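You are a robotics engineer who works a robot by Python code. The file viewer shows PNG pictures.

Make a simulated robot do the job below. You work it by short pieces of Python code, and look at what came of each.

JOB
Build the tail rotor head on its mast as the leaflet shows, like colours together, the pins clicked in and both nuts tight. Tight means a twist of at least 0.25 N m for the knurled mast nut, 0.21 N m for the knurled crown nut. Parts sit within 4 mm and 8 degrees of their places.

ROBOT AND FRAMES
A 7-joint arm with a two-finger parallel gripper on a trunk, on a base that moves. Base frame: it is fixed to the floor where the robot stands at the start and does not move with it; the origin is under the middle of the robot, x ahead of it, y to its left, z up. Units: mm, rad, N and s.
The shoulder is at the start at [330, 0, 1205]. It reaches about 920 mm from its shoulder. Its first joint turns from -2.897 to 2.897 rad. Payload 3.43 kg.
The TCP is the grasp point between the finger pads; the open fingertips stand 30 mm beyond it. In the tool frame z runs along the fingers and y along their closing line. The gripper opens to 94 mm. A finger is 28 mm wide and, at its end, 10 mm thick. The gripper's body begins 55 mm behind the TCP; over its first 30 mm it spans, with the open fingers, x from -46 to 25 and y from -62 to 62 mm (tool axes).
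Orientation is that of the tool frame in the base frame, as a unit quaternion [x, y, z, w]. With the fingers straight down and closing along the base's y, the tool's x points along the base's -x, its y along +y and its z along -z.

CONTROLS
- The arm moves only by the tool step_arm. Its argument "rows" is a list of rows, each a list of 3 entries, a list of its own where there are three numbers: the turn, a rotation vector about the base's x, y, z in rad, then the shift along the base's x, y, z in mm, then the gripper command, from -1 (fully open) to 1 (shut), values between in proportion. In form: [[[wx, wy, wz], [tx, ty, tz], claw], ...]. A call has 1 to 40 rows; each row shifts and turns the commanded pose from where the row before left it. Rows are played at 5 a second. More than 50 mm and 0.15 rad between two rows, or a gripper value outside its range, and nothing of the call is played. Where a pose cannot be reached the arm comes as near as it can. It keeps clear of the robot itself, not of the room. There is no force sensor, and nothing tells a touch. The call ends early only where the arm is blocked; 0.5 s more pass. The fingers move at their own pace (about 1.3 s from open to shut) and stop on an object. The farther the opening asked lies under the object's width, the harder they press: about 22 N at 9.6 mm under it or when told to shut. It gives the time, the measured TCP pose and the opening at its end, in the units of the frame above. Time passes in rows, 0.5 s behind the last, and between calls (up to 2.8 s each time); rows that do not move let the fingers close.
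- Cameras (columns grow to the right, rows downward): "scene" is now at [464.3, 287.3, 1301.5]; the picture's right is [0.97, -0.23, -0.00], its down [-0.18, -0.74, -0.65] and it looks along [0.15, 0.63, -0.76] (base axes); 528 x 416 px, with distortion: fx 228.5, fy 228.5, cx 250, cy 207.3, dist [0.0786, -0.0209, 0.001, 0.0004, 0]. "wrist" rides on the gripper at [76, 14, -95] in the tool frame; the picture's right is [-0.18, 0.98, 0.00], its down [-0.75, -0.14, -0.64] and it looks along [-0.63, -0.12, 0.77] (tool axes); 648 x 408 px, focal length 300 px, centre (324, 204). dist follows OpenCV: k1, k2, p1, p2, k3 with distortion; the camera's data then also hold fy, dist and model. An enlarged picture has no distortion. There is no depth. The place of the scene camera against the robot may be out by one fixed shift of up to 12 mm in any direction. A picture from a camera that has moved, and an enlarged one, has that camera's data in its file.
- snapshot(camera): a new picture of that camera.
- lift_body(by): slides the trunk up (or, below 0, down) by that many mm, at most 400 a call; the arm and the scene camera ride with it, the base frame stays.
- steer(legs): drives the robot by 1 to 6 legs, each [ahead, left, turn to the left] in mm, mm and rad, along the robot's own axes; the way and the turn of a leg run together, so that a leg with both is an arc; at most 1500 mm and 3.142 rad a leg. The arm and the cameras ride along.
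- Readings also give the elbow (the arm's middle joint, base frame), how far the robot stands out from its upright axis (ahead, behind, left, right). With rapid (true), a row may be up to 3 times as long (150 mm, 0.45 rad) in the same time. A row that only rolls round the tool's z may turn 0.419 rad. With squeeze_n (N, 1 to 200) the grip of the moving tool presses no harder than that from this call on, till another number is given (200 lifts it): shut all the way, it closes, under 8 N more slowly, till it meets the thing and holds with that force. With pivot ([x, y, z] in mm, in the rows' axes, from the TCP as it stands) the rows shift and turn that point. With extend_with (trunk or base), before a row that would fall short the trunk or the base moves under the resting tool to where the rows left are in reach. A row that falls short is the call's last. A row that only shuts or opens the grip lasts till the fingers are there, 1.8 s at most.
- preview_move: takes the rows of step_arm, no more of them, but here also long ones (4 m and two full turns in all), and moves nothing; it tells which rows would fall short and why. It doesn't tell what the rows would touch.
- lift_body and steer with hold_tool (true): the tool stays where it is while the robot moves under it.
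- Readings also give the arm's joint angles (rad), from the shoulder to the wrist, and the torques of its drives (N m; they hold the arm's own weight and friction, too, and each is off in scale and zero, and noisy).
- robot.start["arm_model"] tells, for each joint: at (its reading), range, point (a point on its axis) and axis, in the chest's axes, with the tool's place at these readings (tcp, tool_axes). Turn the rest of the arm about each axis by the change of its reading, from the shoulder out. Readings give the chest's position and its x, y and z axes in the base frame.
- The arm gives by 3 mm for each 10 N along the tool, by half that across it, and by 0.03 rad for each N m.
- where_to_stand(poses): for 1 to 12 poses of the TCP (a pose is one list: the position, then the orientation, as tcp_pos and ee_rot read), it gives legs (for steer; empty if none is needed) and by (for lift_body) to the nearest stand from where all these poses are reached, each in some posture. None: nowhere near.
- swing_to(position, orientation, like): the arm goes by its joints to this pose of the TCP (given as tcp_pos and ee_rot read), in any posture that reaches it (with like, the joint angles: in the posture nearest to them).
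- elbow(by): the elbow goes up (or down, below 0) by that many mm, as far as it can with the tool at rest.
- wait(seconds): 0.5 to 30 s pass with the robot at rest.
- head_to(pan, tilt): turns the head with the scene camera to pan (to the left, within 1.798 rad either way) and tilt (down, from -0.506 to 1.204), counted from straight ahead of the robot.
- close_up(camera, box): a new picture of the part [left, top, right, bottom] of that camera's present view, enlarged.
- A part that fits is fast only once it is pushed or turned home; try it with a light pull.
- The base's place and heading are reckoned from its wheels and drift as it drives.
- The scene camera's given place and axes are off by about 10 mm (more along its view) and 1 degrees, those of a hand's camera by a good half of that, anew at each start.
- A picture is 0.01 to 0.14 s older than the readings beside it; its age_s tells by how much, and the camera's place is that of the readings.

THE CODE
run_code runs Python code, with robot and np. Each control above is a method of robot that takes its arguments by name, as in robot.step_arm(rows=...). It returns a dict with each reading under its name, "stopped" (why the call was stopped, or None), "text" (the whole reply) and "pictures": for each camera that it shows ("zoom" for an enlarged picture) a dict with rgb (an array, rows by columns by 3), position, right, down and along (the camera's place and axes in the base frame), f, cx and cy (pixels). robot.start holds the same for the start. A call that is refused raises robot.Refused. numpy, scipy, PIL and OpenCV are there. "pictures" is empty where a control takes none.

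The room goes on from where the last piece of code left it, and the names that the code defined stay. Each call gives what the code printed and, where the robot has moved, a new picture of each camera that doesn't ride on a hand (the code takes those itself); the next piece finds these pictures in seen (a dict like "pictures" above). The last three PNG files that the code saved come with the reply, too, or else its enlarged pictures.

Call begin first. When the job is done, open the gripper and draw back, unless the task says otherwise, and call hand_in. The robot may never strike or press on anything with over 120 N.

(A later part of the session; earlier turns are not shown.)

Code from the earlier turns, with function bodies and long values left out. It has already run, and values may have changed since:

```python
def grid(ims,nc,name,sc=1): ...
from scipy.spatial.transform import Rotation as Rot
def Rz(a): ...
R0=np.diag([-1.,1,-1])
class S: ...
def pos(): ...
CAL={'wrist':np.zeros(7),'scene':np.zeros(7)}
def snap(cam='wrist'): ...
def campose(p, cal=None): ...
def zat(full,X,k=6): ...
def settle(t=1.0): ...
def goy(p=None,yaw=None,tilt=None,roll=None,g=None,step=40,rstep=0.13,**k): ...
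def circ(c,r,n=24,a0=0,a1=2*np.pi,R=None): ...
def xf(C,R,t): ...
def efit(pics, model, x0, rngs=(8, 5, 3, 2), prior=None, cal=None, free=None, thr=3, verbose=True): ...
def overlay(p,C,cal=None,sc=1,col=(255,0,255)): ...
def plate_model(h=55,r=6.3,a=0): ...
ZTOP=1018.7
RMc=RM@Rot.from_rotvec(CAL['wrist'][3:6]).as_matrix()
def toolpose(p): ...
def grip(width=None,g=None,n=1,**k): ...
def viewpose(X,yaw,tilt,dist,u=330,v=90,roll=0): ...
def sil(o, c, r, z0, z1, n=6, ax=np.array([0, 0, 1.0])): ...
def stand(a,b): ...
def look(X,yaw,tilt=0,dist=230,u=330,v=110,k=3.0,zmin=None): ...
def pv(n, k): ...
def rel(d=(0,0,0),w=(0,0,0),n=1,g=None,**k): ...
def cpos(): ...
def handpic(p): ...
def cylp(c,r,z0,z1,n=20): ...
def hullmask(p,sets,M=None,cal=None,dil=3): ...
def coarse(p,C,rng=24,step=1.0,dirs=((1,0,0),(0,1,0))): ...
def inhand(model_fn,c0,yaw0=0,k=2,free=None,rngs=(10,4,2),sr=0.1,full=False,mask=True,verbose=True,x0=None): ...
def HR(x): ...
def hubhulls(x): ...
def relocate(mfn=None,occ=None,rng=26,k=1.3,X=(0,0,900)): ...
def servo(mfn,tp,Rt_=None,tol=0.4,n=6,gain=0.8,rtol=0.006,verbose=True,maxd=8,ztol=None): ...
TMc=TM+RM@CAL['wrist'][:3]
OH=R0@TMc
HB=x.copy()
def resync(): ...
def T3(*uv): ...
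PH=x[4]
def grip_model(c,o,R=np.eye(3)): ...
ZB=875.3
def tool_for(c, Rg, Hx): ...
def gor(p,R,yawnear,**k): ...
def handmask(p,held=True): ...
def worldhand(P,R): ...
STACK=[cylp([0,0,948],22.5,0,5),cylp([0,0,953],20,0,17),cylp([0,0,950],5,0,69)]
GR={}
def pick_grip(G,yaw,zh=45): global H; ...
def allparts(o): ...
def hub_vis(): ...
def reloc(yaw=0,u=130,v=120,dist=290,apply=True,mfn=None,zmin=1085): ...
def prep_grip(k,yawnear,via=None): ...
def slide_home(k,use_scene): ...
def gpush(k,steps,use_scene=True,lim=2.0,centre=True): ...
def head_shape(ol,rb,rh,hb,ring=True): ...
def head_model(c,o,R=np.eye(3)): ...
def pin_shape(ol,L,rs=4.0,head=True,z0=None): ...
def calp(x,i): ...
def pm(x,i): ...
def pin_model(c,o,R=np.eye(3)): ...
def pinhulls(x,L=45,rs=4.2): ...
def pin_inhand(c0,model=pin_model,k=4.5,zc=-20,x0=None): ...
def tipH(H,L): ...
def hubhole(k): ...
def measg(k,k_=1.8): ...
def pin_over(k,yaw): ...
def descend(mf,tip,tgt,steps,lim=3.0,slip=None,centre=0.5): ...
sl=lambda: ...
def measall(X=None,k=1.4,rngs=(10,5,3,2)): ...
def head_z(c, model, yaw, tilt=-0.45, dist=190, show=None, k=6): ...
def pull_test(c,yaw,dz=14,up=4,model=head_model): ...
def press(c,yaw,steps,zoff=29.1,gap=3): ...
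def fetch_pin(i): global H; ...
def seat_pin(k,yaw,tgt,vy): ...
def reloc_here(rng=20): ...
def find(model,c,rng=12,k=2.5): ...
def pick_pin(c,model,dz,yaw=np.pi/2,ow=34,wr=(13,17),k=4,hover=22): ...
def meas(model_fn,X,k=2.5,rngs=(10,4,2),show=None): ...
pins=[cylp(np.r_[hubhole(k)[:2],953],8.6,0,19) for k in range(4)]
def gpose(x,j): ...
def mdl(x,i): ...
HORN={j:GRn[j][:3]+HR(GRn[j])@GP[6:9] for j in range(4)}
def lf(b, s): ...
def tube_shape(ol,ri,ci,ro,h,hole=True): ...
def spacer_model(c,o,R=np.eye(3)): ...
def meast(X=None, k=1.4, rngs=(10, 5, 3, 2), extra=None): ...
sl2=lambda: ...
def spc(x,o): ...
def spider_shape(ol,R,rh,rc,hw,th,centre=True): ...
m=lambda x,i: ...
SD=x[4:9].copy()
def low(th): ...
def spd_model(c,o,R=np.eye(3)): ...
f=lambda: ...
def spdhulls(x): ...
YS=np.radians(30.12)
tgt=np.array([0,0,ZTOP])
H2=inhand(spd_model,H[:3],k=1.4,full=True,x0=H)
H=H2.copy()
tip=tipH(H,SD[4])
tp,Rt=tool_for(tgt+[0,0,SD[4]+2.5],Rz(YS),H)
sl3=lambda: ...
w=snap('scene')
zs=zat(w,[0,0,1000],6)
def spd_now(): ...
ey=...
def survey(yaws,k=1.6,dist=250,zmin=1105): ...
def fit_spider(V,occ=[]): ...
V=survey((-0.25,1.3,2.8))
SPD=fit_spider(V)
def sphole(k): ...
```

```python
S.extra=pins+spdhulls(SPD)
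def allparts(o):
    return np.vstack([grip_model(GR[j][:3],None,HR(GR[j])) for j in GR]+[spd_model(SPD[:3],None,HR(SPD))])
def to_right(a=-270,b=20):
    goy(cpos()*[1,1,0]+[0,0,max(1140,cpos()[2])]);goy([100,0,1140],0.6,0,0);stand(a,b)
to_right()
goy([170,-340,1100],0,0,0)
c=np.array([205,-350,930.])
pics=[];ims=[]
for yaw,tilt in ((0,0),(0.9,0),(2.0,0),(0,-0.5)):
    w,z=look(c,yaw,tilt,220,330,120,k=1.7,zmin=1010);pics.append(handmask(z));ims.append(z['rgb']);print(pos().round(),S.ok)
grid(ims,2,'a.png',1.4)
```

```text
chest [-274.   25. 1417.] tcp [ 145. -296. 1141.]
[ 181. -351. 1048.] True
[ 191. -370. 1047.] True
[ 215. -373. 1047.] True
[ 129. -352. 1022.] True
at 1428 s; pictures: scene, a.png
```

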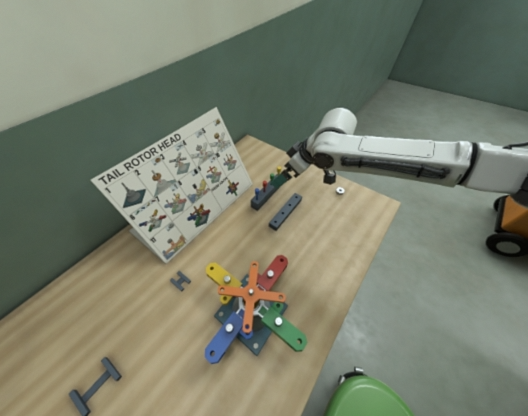

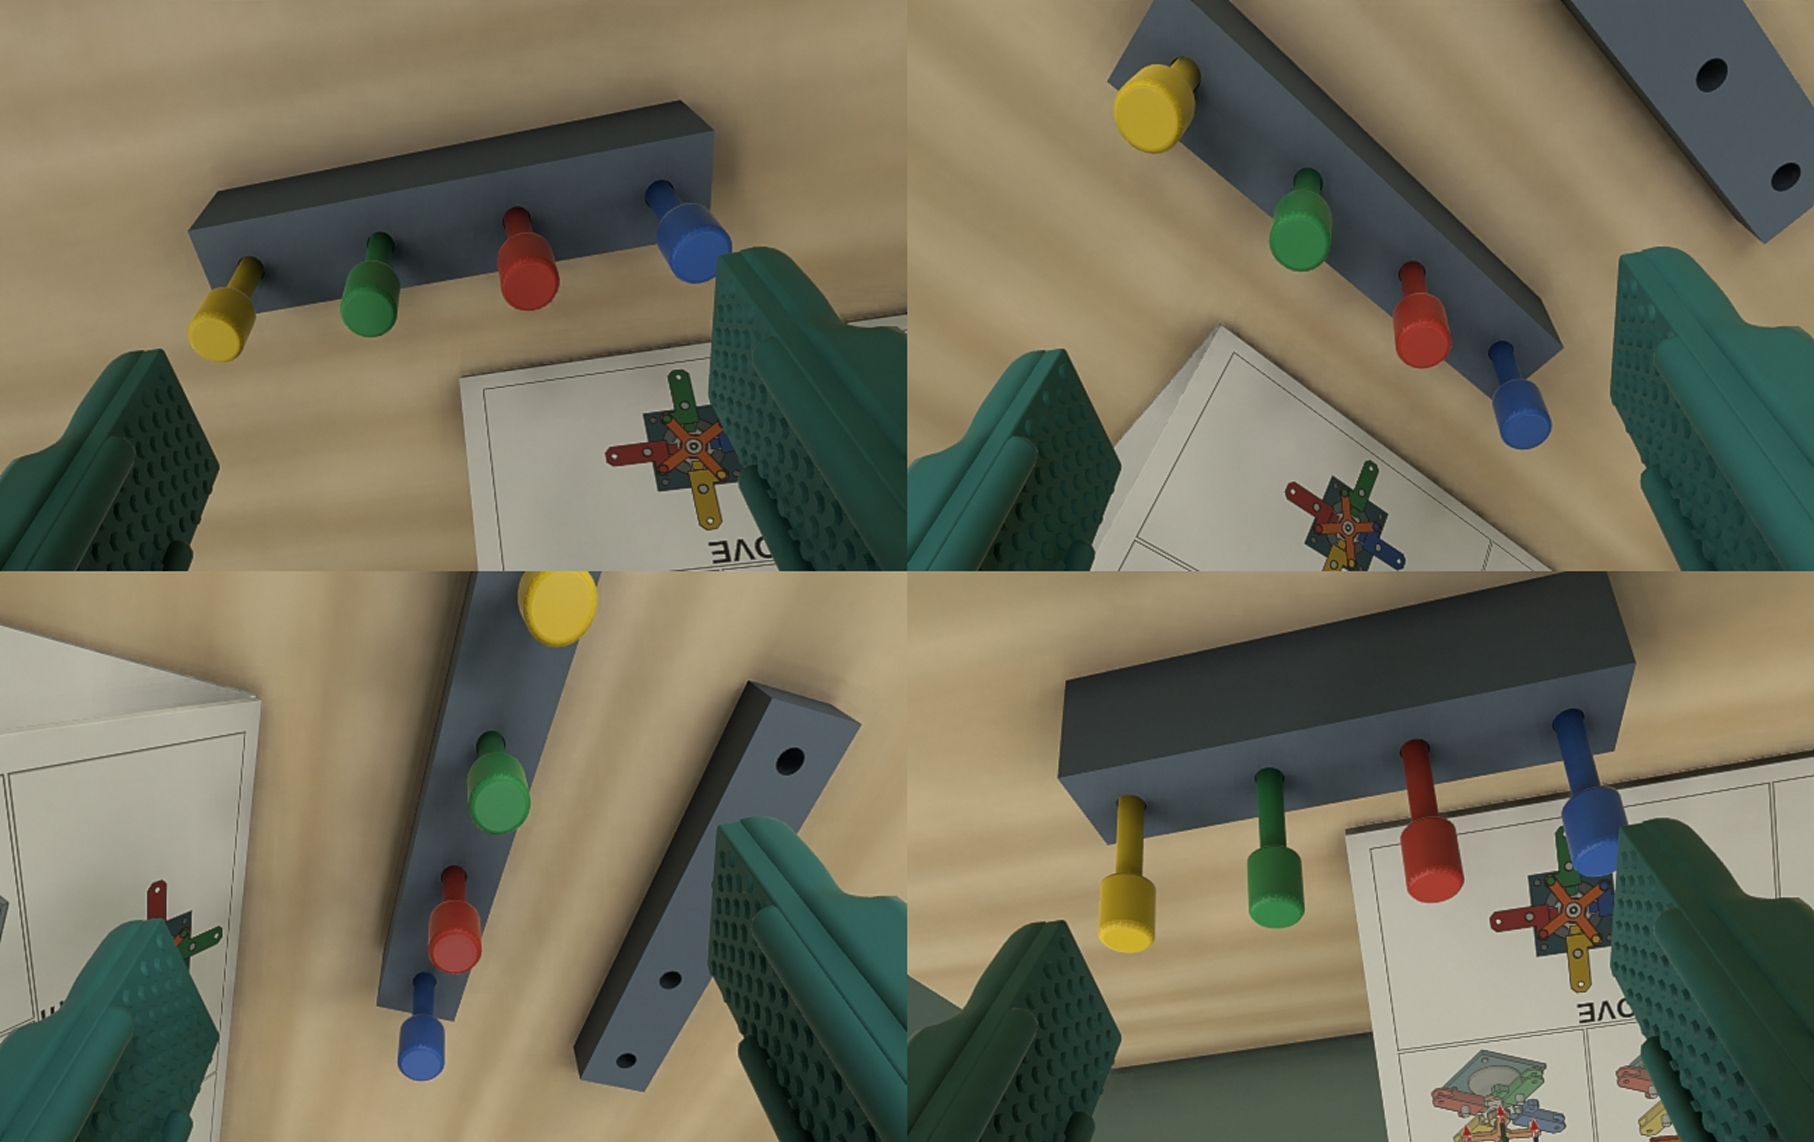

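```python
L0={0:T3((216,336),(1150,118),None,(1127,935)),2:T3((368,312),(1300,243),(500,804),(1278,910)),3:T3((530,284),(1423,342),(455,949),(1435,884)),1:T3((699,255),(1526,426),(421,1060))}
print(L0)
print(T3((712,131),(1562,347),(455,1020),(1635,661)))
def lhead_shape(ol,rh,hb,ch=1.2):
    an=np.arctan2(ol[1],ol[0])
    return np.vstack([sil(ol,[0,0,0],rh,-hb+1.5,-2.5,8),circ([0,0,-hb+0.5],rh,6,an-1.35,an-0.7),circ([0,0,-hb+0.5],rh,6,an+0.7,an+1.35),circ([0,0,-0.4],rh-0.6,14,an+np.pi-1.2,an+np.pi+1.2)])
def link_shape(ol,rh,hb,rs,z0,z1,tipL=None):
    an=np.arctan2(ol[1],ol[0]);C=[lhead_shape(ol,rh,hb),sil(ol,[0,0,0],rs,-z1,-z0,12)]
    if tipL: C.append(circ([0,0,-tipL+1],rs,10,an-1.1,an+1.1))
    return np.vstack(C)
cal,pr=pv(4,15)
def m(x,i):
    o=campose(pics[i])[0]
    return np.vstack([link_shape(o-x[3*j:3*j+3],x[12],x[13],x[14],34,44)+np.r_[x[3*j:3*j+3],0,0,0] for j in range(4)])
x=efit(pics,m,np.r_[np.concatenate([L0[j][0] for j in range(4)]),8,18,4,np.zeros(12)],rngs=(8,5,3,2),cal=cal,prior=pr,thr=1.5)
print(x[:12].reshape(4,3).round(2),x[12:].round(2));grid([overlay(pics[i],m(x,i),cal(x,i)) for i in range(4)],2,'a.png',1.4)
LK={j:x[3*j:3*j+3].copy() for j in range(4)};LS=x[12:15].copy()
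```

```text
{0: (array([ 200.33, -419.86,  948.09]), [1.18, 0.67, 0.67]), 2: (array([ 200.18, -374.94,  948.77]), [1.21, 0.82, 0.63, 0.24]), 3: (array([ 200.17, -330.24,  948.7 ]), [1.66, 1.16, 0.44, 0.62]), 1: (array([ 200.27, -284.77,  947.43]), [1.21, 0.97, 0.63])}
(array([ 184.27, -269.62,  900.93]), [1.29, 1.17, 0.93, 0.06])
fit n 1002 / 1056 med 0.23 inl 0.94
[[ 200.06 -419.96  950.27]
 [ 200.31 -285.18  950.45]
 [ 200.07 -375.03  950.35]
 [ 200.23 -330.09  950.26]] [ 7.95 18.31  3.93 -1.37  0.08  0.41  0.84  0.58  0.22 -0.36 -0.05 -0.22  0.38 -0.25 -0.36]
at 1428 s; pictures: a.png
```

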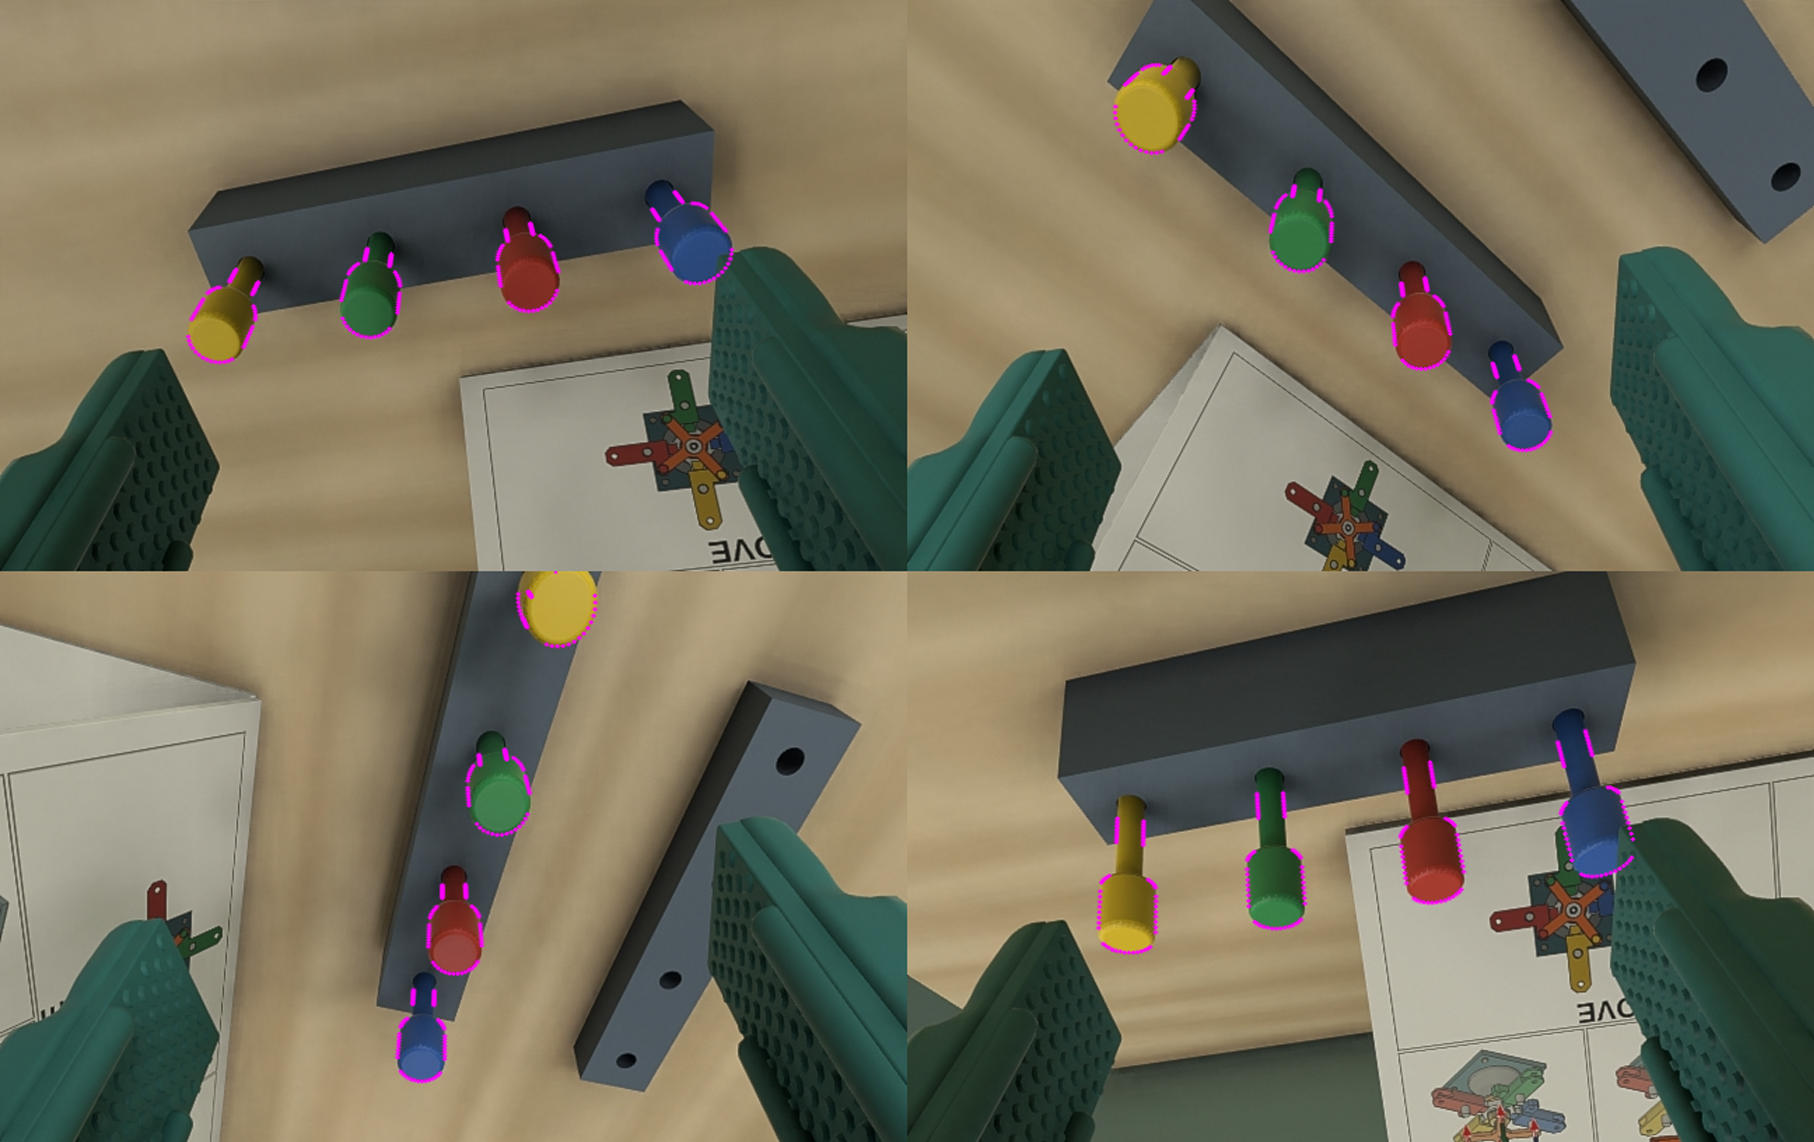

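```python
def lhead_model(c,o,R=np.eye(3)): return xf(link_shape(R.T@(o-np.array(c)),*LS,32,46),R,np.array(c))
LL=89.
def link_model(c,o,R=np.eye(3),L=None):
    L=LL if L is None else L;ol=R.T@(o-np.array(c));an=np.arctan2(ol[1],ol[0])
    return xf(np.vstack([lhead_shape(ol,*LS[:2]),sil(ol,[0,0,0],LS[2],-L+3,-32,24),circ([0,0,-L+1],LS[2],10,an-1.1,an+1.1)]),R,np.array(c))
goy(cpos()+[0,0,40]);goy(LK[1]+[0,0,110],np.pi/2,0,0)
pick_pin(LK[1],lhead_model,15,yaw=np.pi/2,ow=36,wr=(13,17),k=3.5,hover=24)
Hh=pin_inhand([0,0,-15.2],lhead_model,k=3.5,zc=-25);print(Hh.round(3))
rel([0,0,12],n=4);rel([0,0,48],n=6);settle(0.5)
w=snap();z0=zat(handpic(w),[0,0,-55],3.0);z=handpic(z0);z['mask']=handmask(z0,False)['mask']
w=snap('scene');zs=zat(w,pos()-[0,0,60],6)
grid([pick_pin.a,overlay(z,link_model(Hh[:3],OH,HR(Hh))),zs['rgb']],2,'a.png',1.4)
```

```text
found at [ 198.3 -284.9  950.5] inl 0.91
 servo [ 0.34 -0.26 -0.85] [-0.7  0.5  5.5] read [ 0.1 -0.3 -1.8] cmd [ 0. -0.  0.] n 66 in 0.88
 servo [ 0.23 -0.2  -2.36] [-2.3  0.4  6.2] read [ 0.6  0.8 -2.1] cmd [ 0. -0. -1.] n 66 in 0.97
 servo [ 0.19 -0.77 -0.36] [-0.3  0.7 -3.5] read [-0.7  0.2 -0.2] cmd [-0.2 -0.   0.9] n 66 in 0.97
 servo [ 0.89 -0.    0.02] [-0.9  2.2 -3.7] read [-1.2  1.7  0.9] cmd [-0.2  0.6  0.9] n 66 in 0.97
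 servo [ 0.88 -0.01 -0.01] [-0.9  2.2 -3.7] read [-1.2  1.7  0.9] cmd [-0.9  0.6  0.9] n 66 in 0.97
 servo [-0.76  0.18  0.43] [-0.3 -0.4 -3. ] read [-2.1  0.8  0.4] cmd [-1.6  0.6  0.9] n 66 in 0.95
w 14.6
[  0.068   0.057 -14.865   0.012   0.014   0.   ]
at 1446 s; pictures: scene, a.png
```

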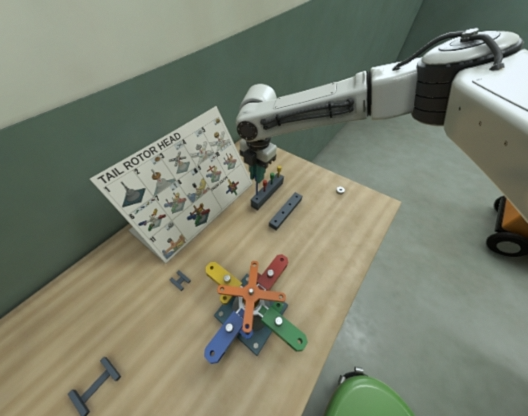

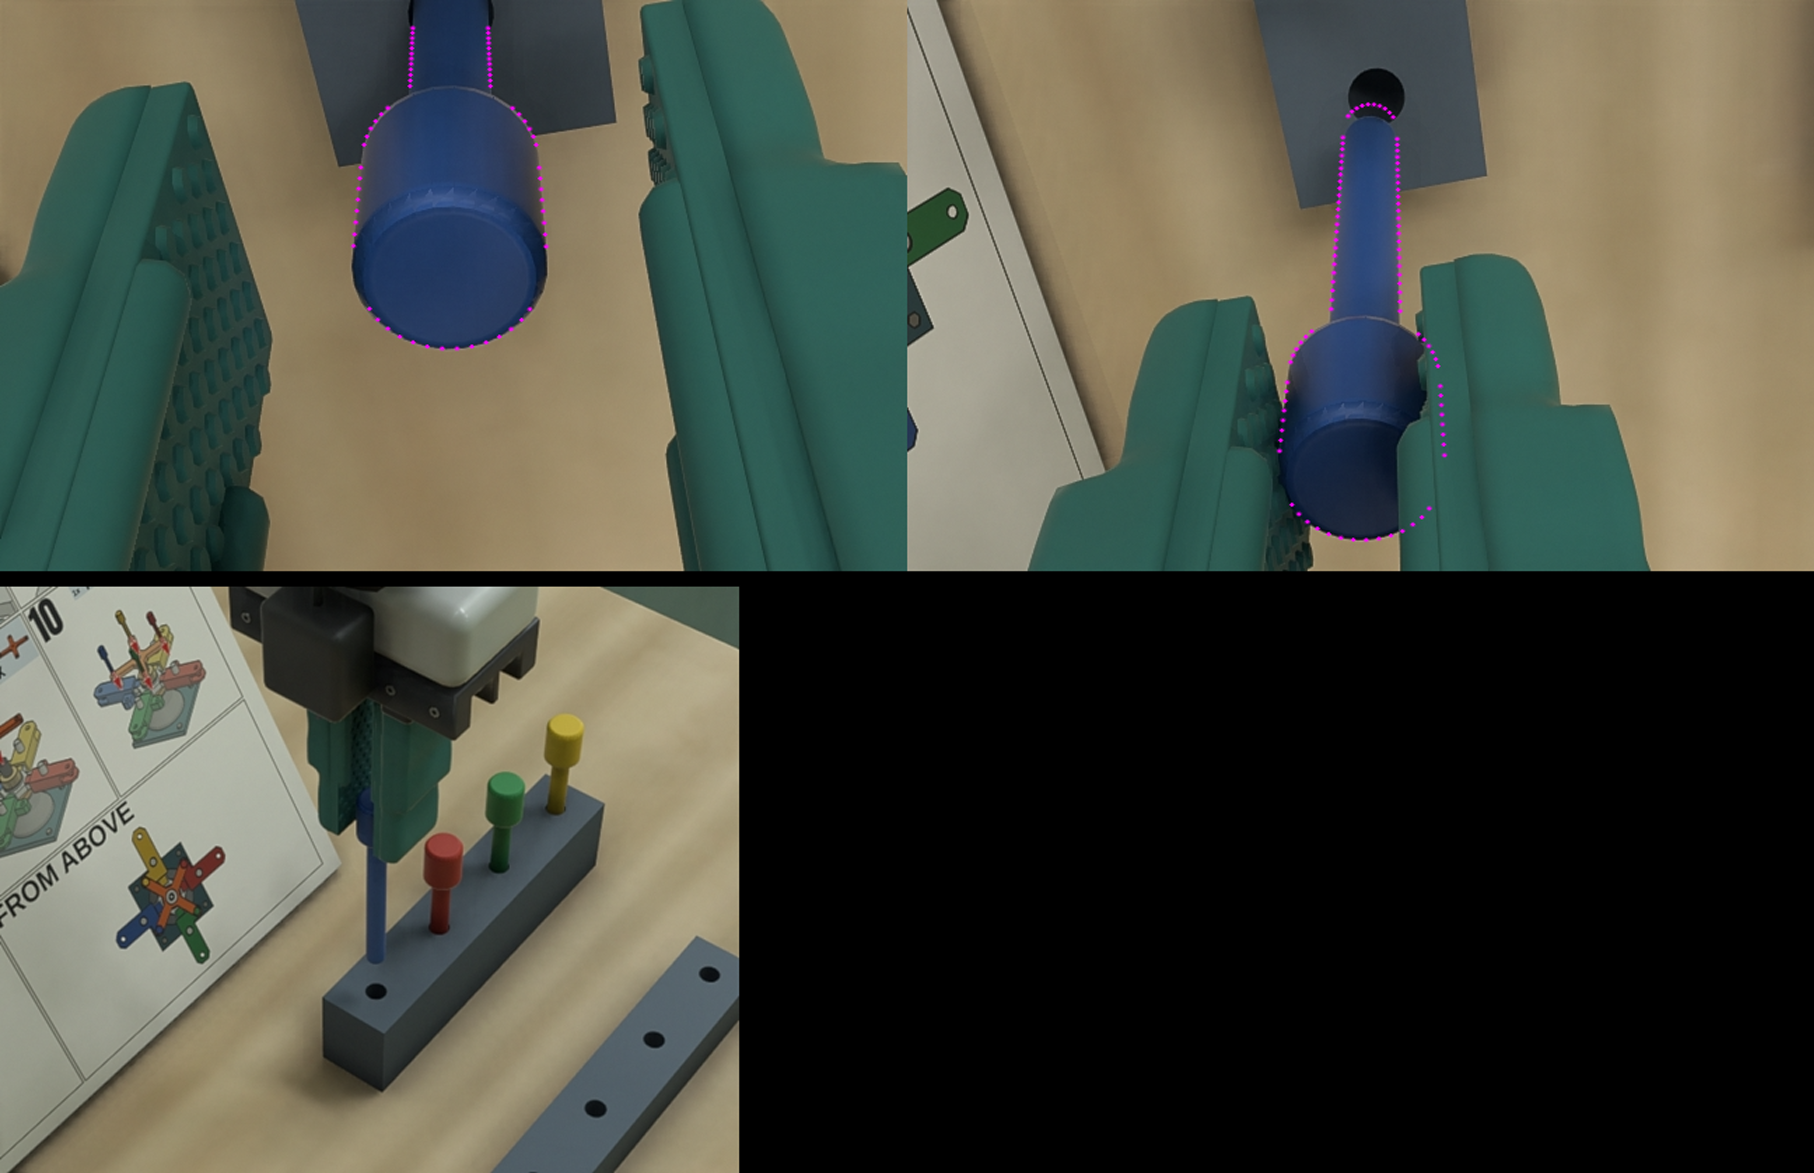

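```python
def linkhulls(x): return [cylp([0,0,0],8.2,-18.5,0)@HR(x).T+x[:3],cylp([0,0,0],4.2,-90,0)@HR(x).T+x[:3]]
H=Hh.copy();S.held=linkhulls(H)
def to_mast(a=-320,b=320):
    goy(cpos()*[1,1,0]+[0,0,1165]);goy([60,-280,1165],0.3,0,0);stand(a,b)
    goy([-10,10,1150],0.3,0,0);reloc_here()
to_mast()
im0=relocate.img
goy([60,220,1120],0.3);OBS=[]
for yaw in (0.3,1.87,3.3,-1.27):
    goy(None,yaw);settle(0.8);w=snap();P,R=toolpose(w);zs=zat(snap('scene'),P-[0,0,65],6);OBS.append((zs,P,R,handpic(zat(handpic(w),[0,0,-55],3.5))))
grid([o[0]['rgb'] for o in OBS]+[im0,OBS[0][3]['rgb']],3,'a.png',1)
```

```text
chest [-316.  315. 1415.] tcp [  18.    9. 1166.]
fit n 329 / 596 med 0.23 inl 0.83
reloc [-0.999 -2.112 -0.002]
 inl 0.83
at 1473 s; pictures: scene, a.png
```

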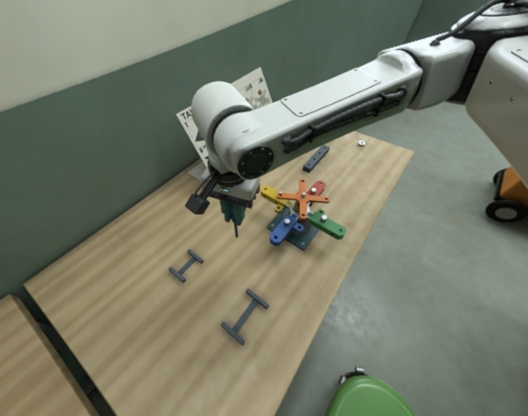

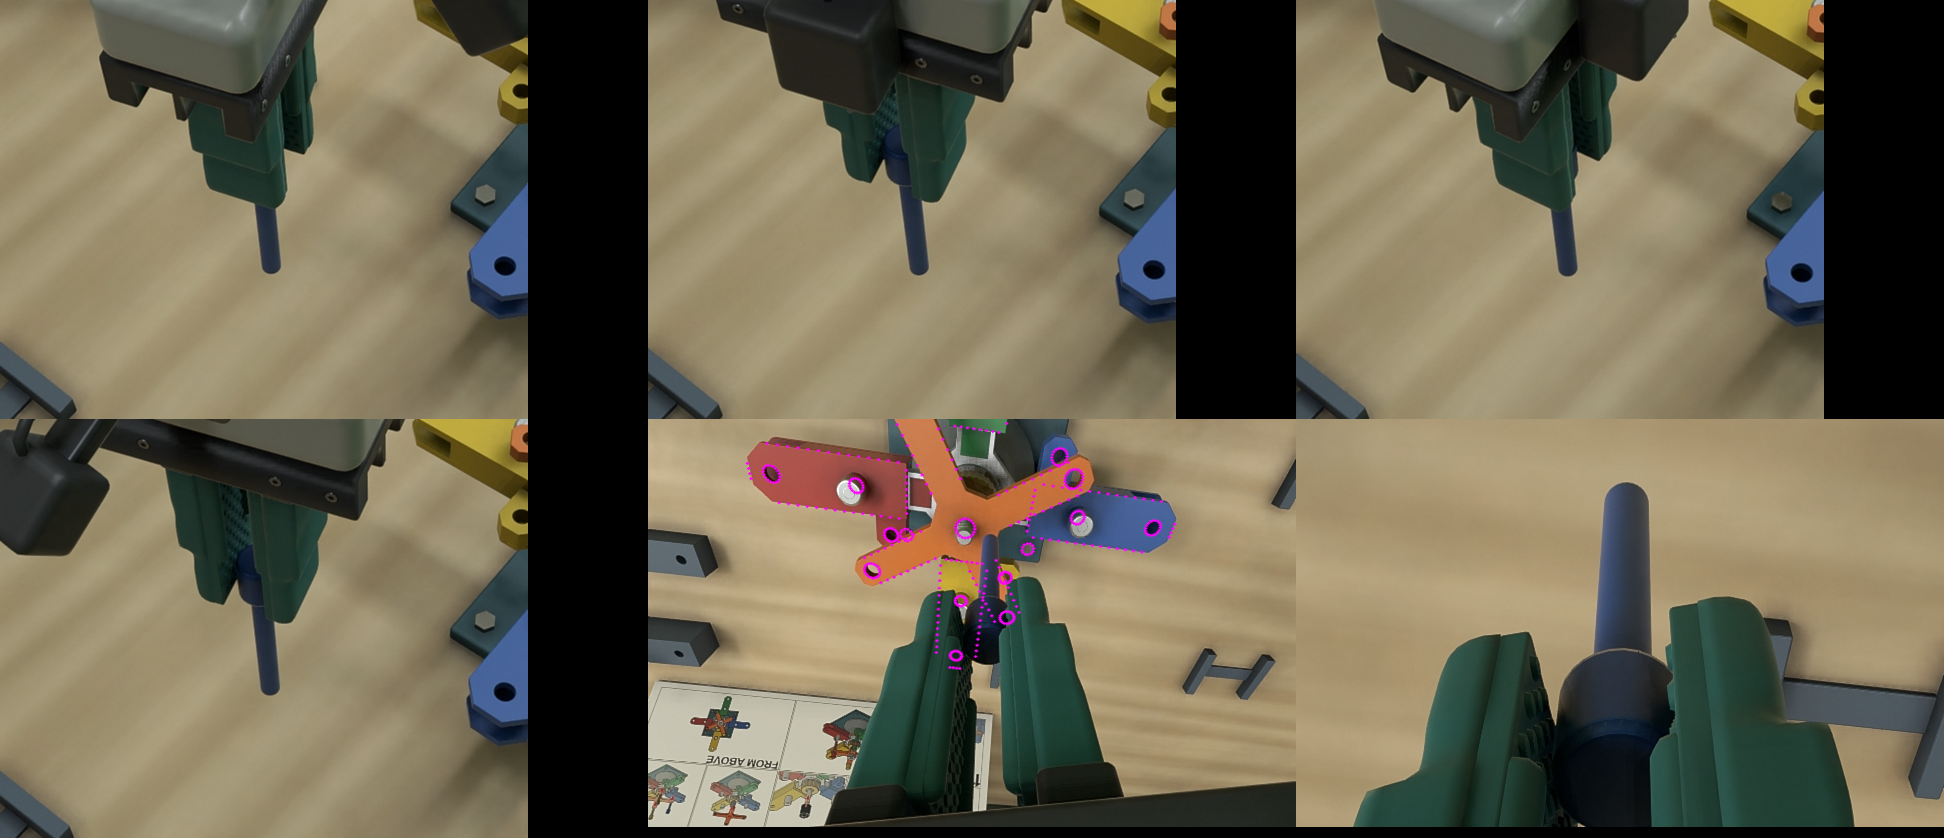

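```python
def link_full(ol,L,z0=30):
    an=np.arctan2(ol[1],ol[0])
    return np.vstack([lhead_shape(ol,*LS[:2]),circ([0,0,-LS[1]+0.5],LS[0],8,an-0.7,an+0.7),sil(ol,[0,0,0],LS[2],-L+3,-z0,24),circ([0,0,-L+1],LS[2],10,an-1.1,an+1.1)])
def link_model(c,o,R=np.eye(3),L=None): return xf(link_full(R.T@(o-np.array(c)),LL if L is None else L),R,np.array(c))
zh=OBS[0][3];zh0=dict(zh)
w=snap();z0=zat(handpic(w),[0,0,-55],3.5);zh=handpic(z0);zh['mask']=handmask(z0,False)['mask']
x=efit([zh],lambda x,i:link_model(x[:3],OH,HR(np.r_[x[:5],0]),x[5]),np.r_[H[:3],0,0,86],rngs=(16,8,4,2),prior=lambda x:np.r_[(x[:3]-H[:3])/0.5,x[3:5]/0.02]*0.5,thr=1);print(x.round(4));xh=x.copy()
# scene views
Ps=[];sh=[]
for zs,P,R,_ in OBS:
    o=campose(zs)[0];Rh=R@R0;C=xf(link_model(x[:3],Rh.T@(o-P),HR(np.r_[x[:5],0]),x[5]),Rh,P);C=C[C[:,2]<P[2]-62];Rg=campose(zs)[1];zs['mask']=None
    d=coarse(zs,C,16,0.5,dirs=(Rg[:,0],Rg[:,1]));sh.append(d);print(d.round(1))
    zs['mask']=hullmask(zs,[h+d for h in worldhand(P,R)],dil=3)
def m(x,i):
    Rl=HR(np.r_[x[:5],0])
    if i==4: return link_model(x[:3],OH,Rl,x[5])
    zs,P,R,_=OBS[i];Rh=R@R0;o,Rg,_=campose(zs);Rr=Rot.from_rotvec(Rg[:,2]*x[6]).as_matrix()
    C=link_model(x[:3],Rh.T@(o-P),Rl,x[5]);C=C[50:]
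    return xf(C,Rr@Rh,P+sh[i]+Rg[:,:2]@x[7+2*i:9+2*i])
x=efit([o[0] for o in OBS]+[zh],m,np.r_[xh,np.zeros(9)],rngs=(4,3,2),prior=lambda x:np.r_[(x[:3]-H[:3])/0.5,x[3:5]/0.03]*0.5,thr=1);print(x.round(4))
J=efit.so.jac;print(np.sqrt(np.diag(np.linalg.inv(J.T@J))).round(4)*0.3)
grid([overlay(OBS[i][0],m(x,i)) for i in range(4)]+[overlay(zh,m(x,4))],3,'a.png',1)
```

```text
fit n 70 / 108 med 0.08 inl 0.94
[  0.1943  -0.0725 -14.5841   0.0052  -0.0001  88.1589]
[-0.1  0.9 -0.6]
[ 0.3  1.2 -0.6]
[-0.3  1.2 -0.9]
[-0.3  1.2 -0.9]
fit n 251 / 340 med 0.16 inl 1.0
[  0.2348  -0.1085 -14.62     0.0054  -0.0016  88.6446   0.0017   0.546   -0.0514   0.5159   0.3084   0.1305   0.3077   0.1055   0.2784]
[0.09591 0.02838 0.18303 0.00036 0.00111 0.24282 0.00129 0.09249 0.12429 0.072   0.24459 0.12063 0.22683 0.09699 0.09912]
at 1473 s; pictures: a.png
```

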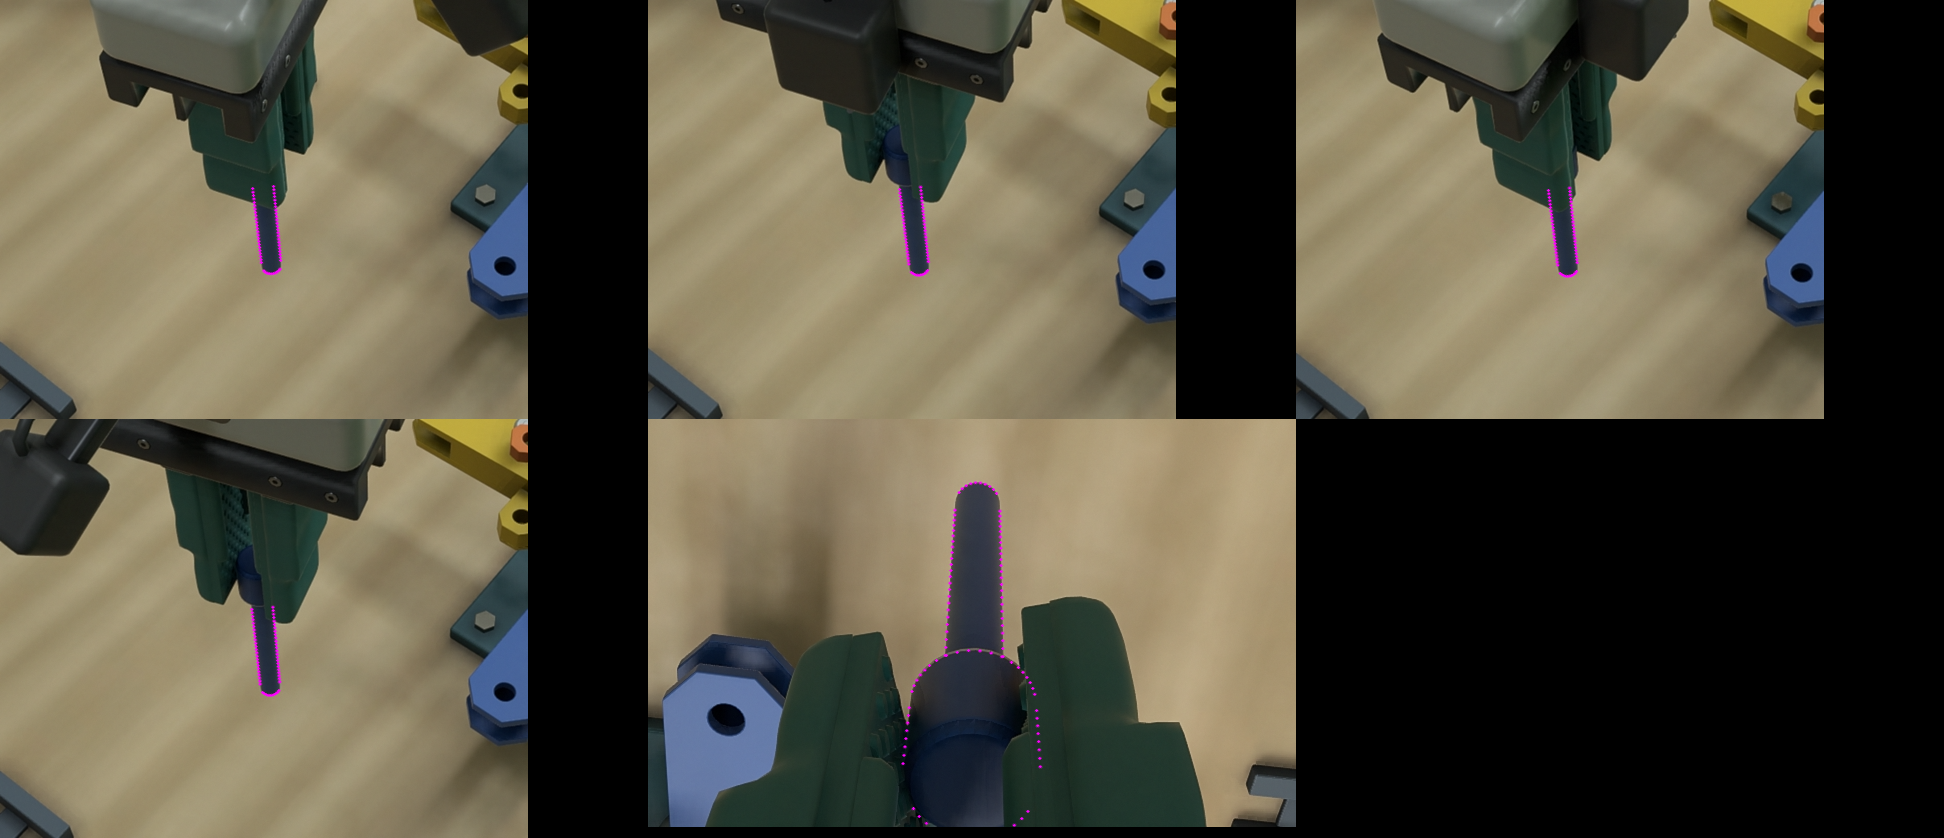

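```python
LL=x[5];H=np.r_[x[:5],0];S.held=linkhulls(H);S.links=[]
def link_inhand(x0,k=3.5,rngs=(12,6,3,2),zmin=None):
    w=snap();z0=zat(handpic(w),[0,0,-55],k);z=handpic(z0);z['mask']=handmask(z0,False)['mask'];x0=np.array(x0[:5])
    def m(x,i):
        C=link_model(x[:3],OH,HR(np.r_[x,0]));return C if zmin is None else C[keep]
    keep=link_model(x0[:3],OH,HR(np.r_[x0,0]))[:,2]>(zmin or -1e9)
    x=efit([z],m,x0,rngs=rngs,prior=lambda x:np.r_[(x[:3]-x0[:3])/[1,1,0.7],(x[3:5]-x0[3:5])/0.02]*0.5,thr=0.8,verbose=False)
    link_inhand.img=overlay(z,m(x,0));return np.r_[x,0]
def measl(k,kz=2.2,rngs=(10,5,3,2)):
    global SPD
    w=handmask(snap());z=handmask(zat(w,(sphole(k)+HORN[k])/2*[.8,.8,1],kz));P_=[];K=[]
    occ=STACK+pins+spdhulls(SPD)+S.links
    for p in (z,w):
        q=dict(p);q['mask']=hullmask(p,occ,p['mask'].copy());P_.append(q);K.append('g')
        q=dict(p);q['mask']=hullmask(p,[cylp([0,0,1004],5.6,0,15)]+S.links[::2],p['mask'].copy());P_.append(q);K.append('s')
    q=dict(w);q['mask']=hullmask(w,occ+S.placed+hubhulls(HB)+[np.vstack([cylp([0,0,872],49,0,0),cylp([0,0,921],30,0,0)])],w['mask'].copy());P_.append(q);K.append('p')
    P_.append(z);K.append('m')
    Cp=plate_model(PH,6.06,0)+[0,0,ZB,0,0,0];Cg=np.vstack([grip_model(GR[j][:3],None,HR(GR[j])) for j in GR]);Cm=circ([0,0,ZTOP],3.75,16)
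    m=lambda x,i:{'g':Cg,'p':Cp,'m':Cm}[K[i]] if K[i]!='s' else spd_model(x[:3],None,HR(x[:6]))
    cal=lambda x,i:CAL['wrist']+np.r_[x[6:12],0];s0=np.array([0,0,1003.7,0,0,SPD[5]])
    x=efit(P_,m,np.r_[SPD,np.zeros(6)],rngs=rngs,cal=cal,prior=lambda x:np.r_[(x[:6]-s0)/[.3,.3,.1,.004,.004,.03],x[6:9]/1.2,x[9:]/0.0015]*0.5,thr=1.5,verbose=False)
    SPD=x[:6].copy();c=cal(x,0);o,R,f_=campose(z,c);Rt_=R@RMc.T
    measl.img=overlay(z,np.vstack([Cg,Cm,m(x,1)]),c);measl.c=c;measl.w=w;measl.z=z;measl.x=x;measl.inl=np.mean(np.abs(efit.r)<1)
    return o-Rt_@TMc,Rt_
def link_pose(k,ztip,H,w=0.0):
    # tool pose with the link on the line spider hole - horn hole
    a=sphole(k);b=HORN[k];u=(a-b)/np.linalg.norm(a-b);u=u*w+np.array([0,0,1.])*(1-w);u/=np.linalg.norm(u)
    t=a+u*(ztip-a[2])/u[2];Rg=Rot.from_rotvec(np.cross([0,0,1],u)).as_matrix()@Rz(S.lyaw)
    return tool_for(t+u*LL,Rg,H)
def link_over(k,yaw):
    S.lyaw=yaw
    tp,Rt=link_pose(k,1004+45,H);assert gor(tp,Rt,yaw);resync()
    tp,Rt=link_pose(k,1004+12,H);assert gor(tp,Rt,yaw,step=20);settle(0.5)
    measl(k);tp,Rt=link_pose(k,1004+12,H,0.5)
    servo(lambda:measl(k),tp,Rt,tol=0.7,ztol=3,n=3,rtol=0.005);assert np.abs(servo.e).max()<3.5
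    rel([0,0,servo.e[2]-9.5],n=2);settle(0.5)
    measl(k);tp,Rt=link_pose(k,1004+2.5,H,0.5)
    servo(lambda:measl(k),tp,Rt,tol=0.45,ztol=1.2,n=6,rtol=0.005);link_state(k)
def link_state(k,h=None):
    P,R=measl(k);h=H if h is None else h;Rh=R@R0;t=P+Rh@tipH(h,LL);u=Rh@HR(h)[:,2];a=sphole(k);b=HORN[k]
    ea=t+u*(a[2]-t[2])/u[2]-a;eb=t+u*(b[2]-t[2])/u[2]-b
    print('  tip z %.1f'%t[2],'off spider',ea[:2].round(2),'off horn',eb[:2].round(2),'spd',SPD[:3].round(2),(SPD[3:5]*1000).round(),'%.2f'%np.degrees(SPD[5]),'tau',S.tau.round(1),'inl %.2f'%measl.inl);return t,ea,eb
goy([0,120,1160],-1.05)
link_over(1,-1.05)
h=link_inhand(H);print(h.round(4),tipH(h,LL)-tipH(H,LL))
zs=zat(snap('scene'),sphole(1),6)
grid([measl.img,zs['rgb']],2,'a.png',1.4)
```

```text
servo [ 0.89 -2.4  -5.34] [-0.8  1.6 -0.9] read [-0.  -0.  -4.3] cmd [-0.3 -0.1  0. ] n 401 in 0.99
 servo [-0.19 -0.57  1.07] [-0.6  1.8 -0.7] read [-2.1  1.8  1.4] cmd [-1.   1.8  4.3] n 396 in 0.98
 servo [ 0.59 -1.33 -0.81] [-0.7  1.4 -0.7] read [0.2 0.9 0.1] cmd [-1.   1.9  3.2] n 377 in 0.98
 servo [-0.26 -0.29  0.14] [-1.2  1.5 -0.8] read [-1.8  1.5  0.7] cmd [-1.5  2.9  3.9] n 370 in 0.98
  tip z 1006.4 off spider [0.44 0.49] off horn [0.38 0.37] spd [   0.11   -0.01 1003.71] [ 1. -0.] 30.45 tau [ 0.6 18.2  8.2  0.4 -1.1  0.  -0. ] inl 0.99
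[  0.9959  -0.167  -16.0163   0.0079   0.0229   0.    ] [-1.40760659  0.16628528 -1.37170201]
at 1481 s; pictures: scene, a.png
```

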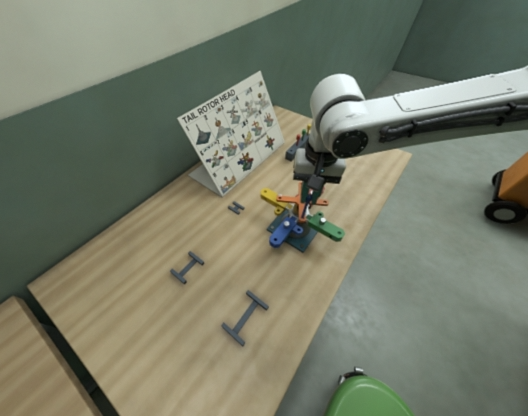

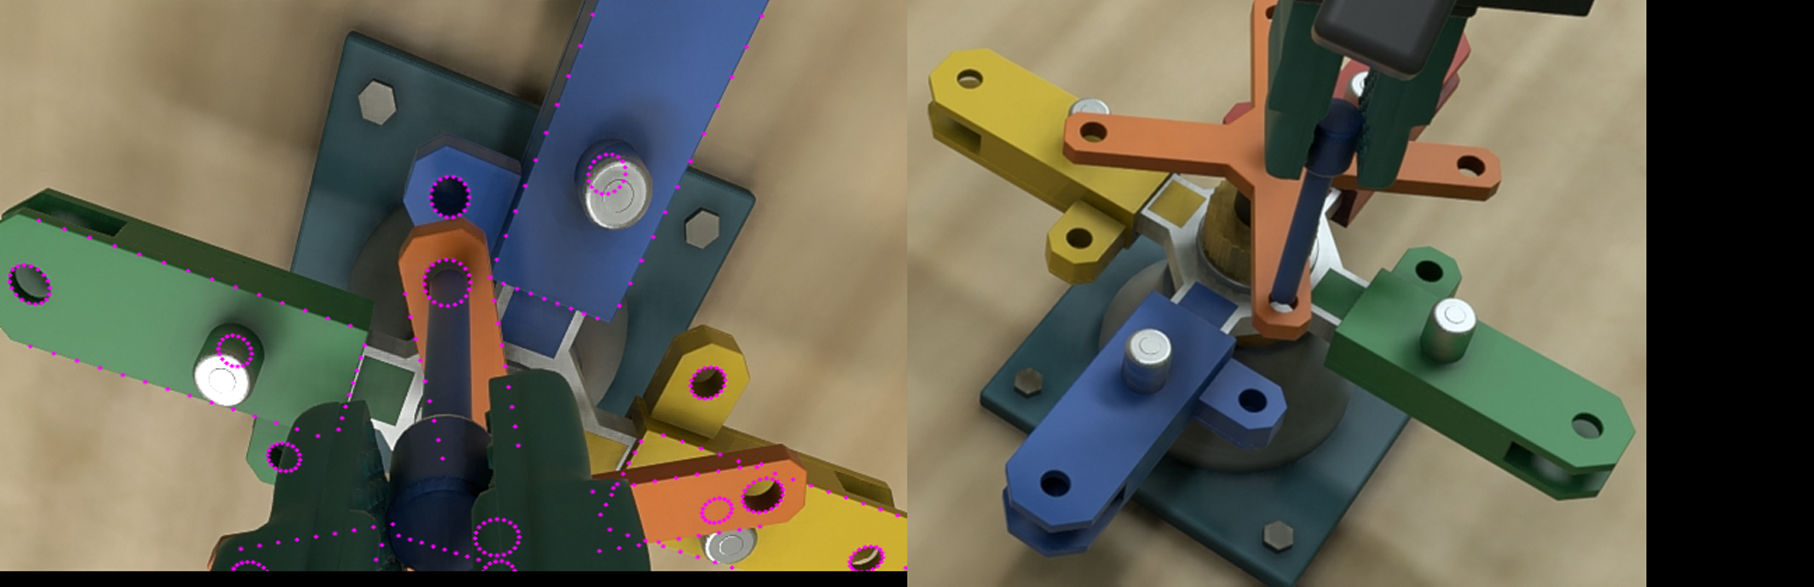

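```python
def head_slip():
    w=snap();z0=zat(handpic(w),[0,0,-25],4.5);z=handpic(z0);z['mask']=handmask(z0,False)['mask'];C=link_model(H[:3],OH,HR(H));C=C[C[:,2]>H[2]-20]
    x=efit([z],lambda x,i:C+[0,0,x[0],0,0,0],[0.],rngs=(14,6,3),thr=0.8,verbose=False);head_slip.img=overlay(z,C+[0,0,x[0],0,0,0]);return x[0]
def link_down(k,steps,lim=2.5,gain=0.5):
    t,ea,eb=link_state(k);exp=t[2]
    for s_ in steps:
        e=(ea if t[2]>990 else (ea+eb)/2 if t[2]>965 else eb)[:2] if t[2]>941 else np.zeros(2)
        corr=np.where((np.abs(e)>0.3)&(np.abs(e)<2),-e*gain,0)
        rel(np.r_[corr,-s_],n=max(2,int(s_/2.5)));exp-=s_;t,ea,eb=link_state(k);hs=head_slip()
        if t[2]-exp>lim or hs>1.0 or np.abs(SPD[3:5]).max()>0.012: print('  HELD UP',round(t[2]-exp,1),round(hs,2));return False
    print('  lag %.1f slip %.2f'%(t[2]-exp,hs));return True
ok=link_down(1,[2,2,2,3,5,8,10,10,10,5])
zs=zat(snap('scene'),sphole(1)-[0,0,30],6)
grid([measl.img,zs['rgb']],2,'a.png',1.4)
```

```text
tip z 1006.4 off spider [0.44 0.49] off horn [0.37 0.36] spd [   0.11   -0.01 1003.71] [ 1. -0.] 30.45 tau [ 0.6 18.2  8.2  0.4 -1.1  0.  -0. ] inl 0.99
  tip z 1004.5 off spider [0.6  0.37] off horn [0.52 0.25] spd [   0.08   -0.05 1003.72] [ 1. -1.] 30.46 tau [-0.3 18.1  7.9  0.2 -1.1  0.1  0. ] inl 0.98
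  tip z 1002.9 off spider [ 0.   -0.24] off horn [-0.08 -0.21] spd [   0.08    0.05 1003.71] [-0. -2.] 30.42 tau [ 0.2 18.2  7.9 -0.2 -1.1  0.  -0. ] inl 0.99
  tip z 1001.0 off spider [ 0.06 -0.31] off horn [ 0.03 -0.08] spd [   0.09    0.24 1003.71] [-2. -3.] 30.35 tau [-0.1 18.   7.6 -0.2 -1.2  0.   0. ] inl 0.99
  tip z 997.8 off spider [ 0.33 -0.75] off horn [1.12 0.39] spd [  -0.04    0.62 1003.66] [-4. -1.] 29.36 tau [ 0.1 18.3  8.2  0.6 -1.2 -0.   0. ] inl 0.96
  tip z 992.9 off spider [-0.67  0.24] off horn [-0.16  0.41] spd [   0.1    -0.03 1003.72] [ 0. -1.] 29.81 tau [ 1.1 17.9  7.6  0.1 -1.1  0.  -0. ] inl 0.99
  tip z 984.2 off spider [ 0.3  -0.14] off horn [1.07 0.07] spd [   0.11   -0.12 1003.73] [ 2. -1.] 29.61 tau [ 0.6 17.8  7.8  0.6 -1.1  0.1 -0. ] inl 1.00
  tip z 974.2 off spider [ 0.36 -0.24] off horn [ 0.17 -0.64] spd [   0.12   -0.17 1003.73] [ 2. -1.] 30.57 tau [ 0.9 18.2  8.   0.1 -1.1  0.  -0.1] inl 0.99
  tip z 963.8 off spider [0.45 0.52] off horn [0.58 0.26] spd [   0.15   -0.18 1003.73] [ 2. -1.] 30.31 tau [ 0.8 18.5  7.9  0.4 -1.  -0.1  0. ] inl 0.99
  tip z 954.6 off spider [0.33 0.25] off horn [0.57 0.11] spd [   0.11   -0.13 1003.73] [ 2. -1.] 30.18 tau [ 0.2 18.   7.5  0.9 -1.1  0.1  0. ] inl 0.99
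  tip z 949.3 off spider [-0.12  0.71] off horn [0.11 0.66] spd [   0.07   -0.17 1003.73] [ 2. -2.] 30.14 tau [ 1.3 17.8  7.5  1.1 -1.2  0.   0. ] inl 0.98
  lag -0.0 slip -0.59
at 1490 s; pictures: scene, a.png
```

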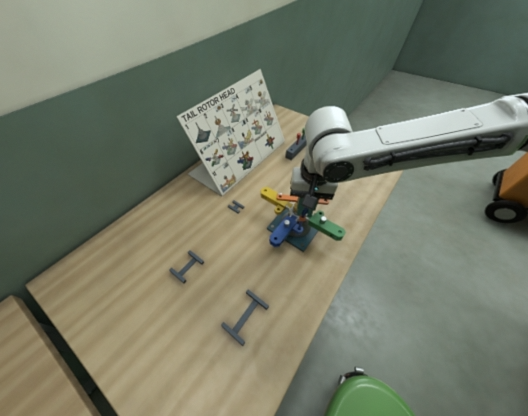

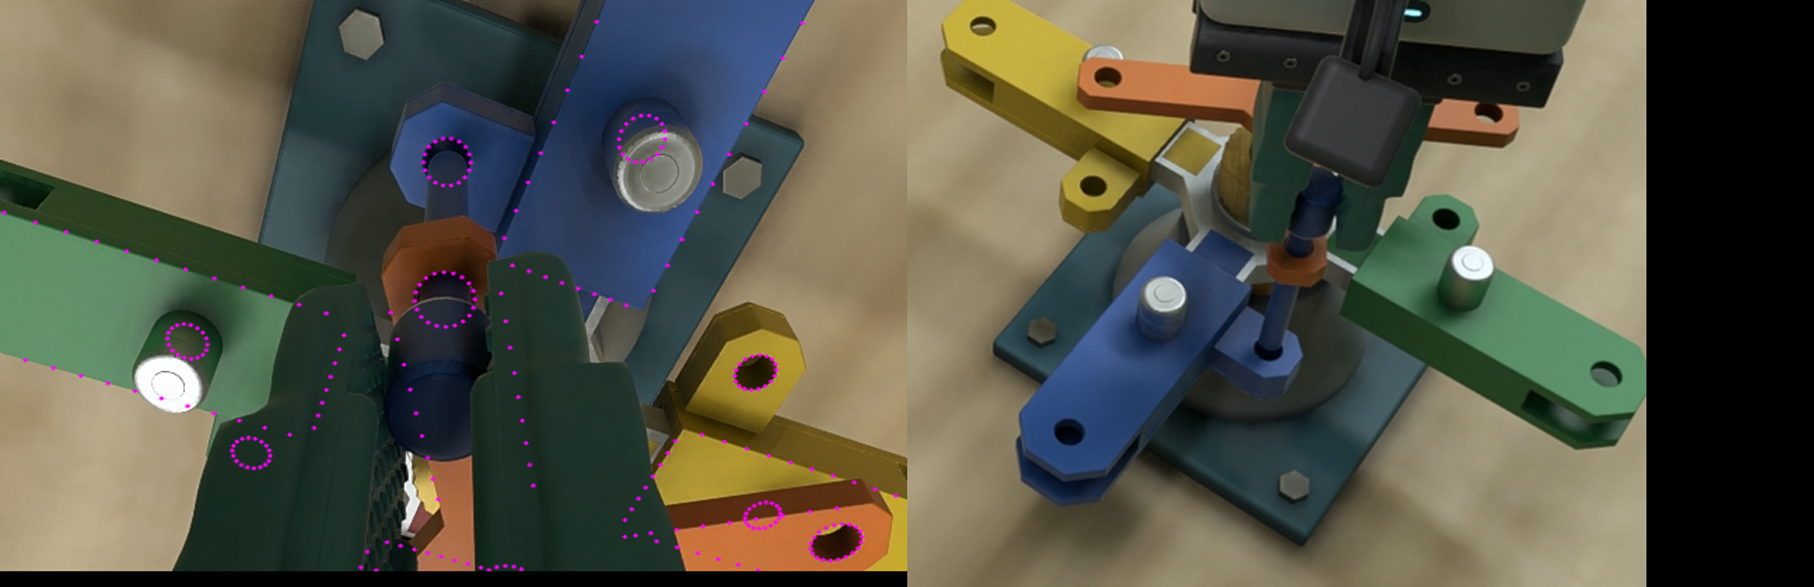

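```python
ok=link_down(1,[2,2,2,3,3,2.5,1.5],lim=2.2)
zs=zat(snap('scene'),sphole(1)-[0,0,30],6)
grid([measl.img,zs['rgb']],2,'a.png',1.4)
```

```text
tip z 949.3 off spider [-0.11  0.72] off horn [0.11 0.66] spd [   0.08   -0.18 1003.73] [ 3. -2.] 30.16 tau [ 1.3 17.8  7.5  1.1 -1.2  0.   0. ] inl 0.98
  tip z 947.2 off spider [-0.25  0.48] off horn [-0.47  0.22] spd [   0.05   -0.1  1003.73] [ 2. -1.] 30.55 tau [-0.1 17.9  7.9  0.9 -1.1 -0.1  0. ] inl 0.98
  tip z 946.2 off spider [0.01 0.38] off horn [-0.22  0.07] spd [   0.07   -0.11 1003.73] [ 2. -2.] 30.58 tau [ 0.1 17.9  7.8  0.8 -1.1  0.1  0. ] inl 0.97
  tip z 943.5 off spider [-0.07  0.68] off horn [-0.28  0.37] spd [   0.07   -0.1  1003.73] [ 2. -1.] 30.58 tau [ 0.9 17.8  7.6  1.1 -1.2 -0.   0. ] inl 0.98
  tip z 939.9 off spider [0.08 0.35] off horn [-0.14 -0.01] spd [   0.06   -0.09 1003.73] [ 2. -2.] 30.60 tau [ 0.2 17.8  8.   0.9 -1.1  0.1  0. ] inl 0.98
  tip z 937.7 off spider [-0.34  0.94] off horn [-0.58  0.62] spd [   0.05   -0.05 1003.72] [ 2. -2.] 30.60 tau [ 1.1 18.   7.8  1.3 -1.1 -0.  -0. ] inl 0.98
  tip z 935.0 off spider [-0.36  0.63] off horn [-0.58  0.42] spd [   0.03   -0.06 1003.72] [ 2. -1.] 30.51 tau [ 0.4 17.6  7.9  0.9 -1.1  0.1 -0.1] inl 0.98
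  tip z 934.1 off spider [-0.1   0.49] off horn [-0.36  0.21] spd [   0.01   -0.11 1003.73] [ 2. -2.] 30.57 tau [ 0.2 17.8  7.4  0.5 -1.   0.  -0. ] inl 0.98
  lag 0.8 slip -0.57
at 1495 s; pictures: scene, a.png
```

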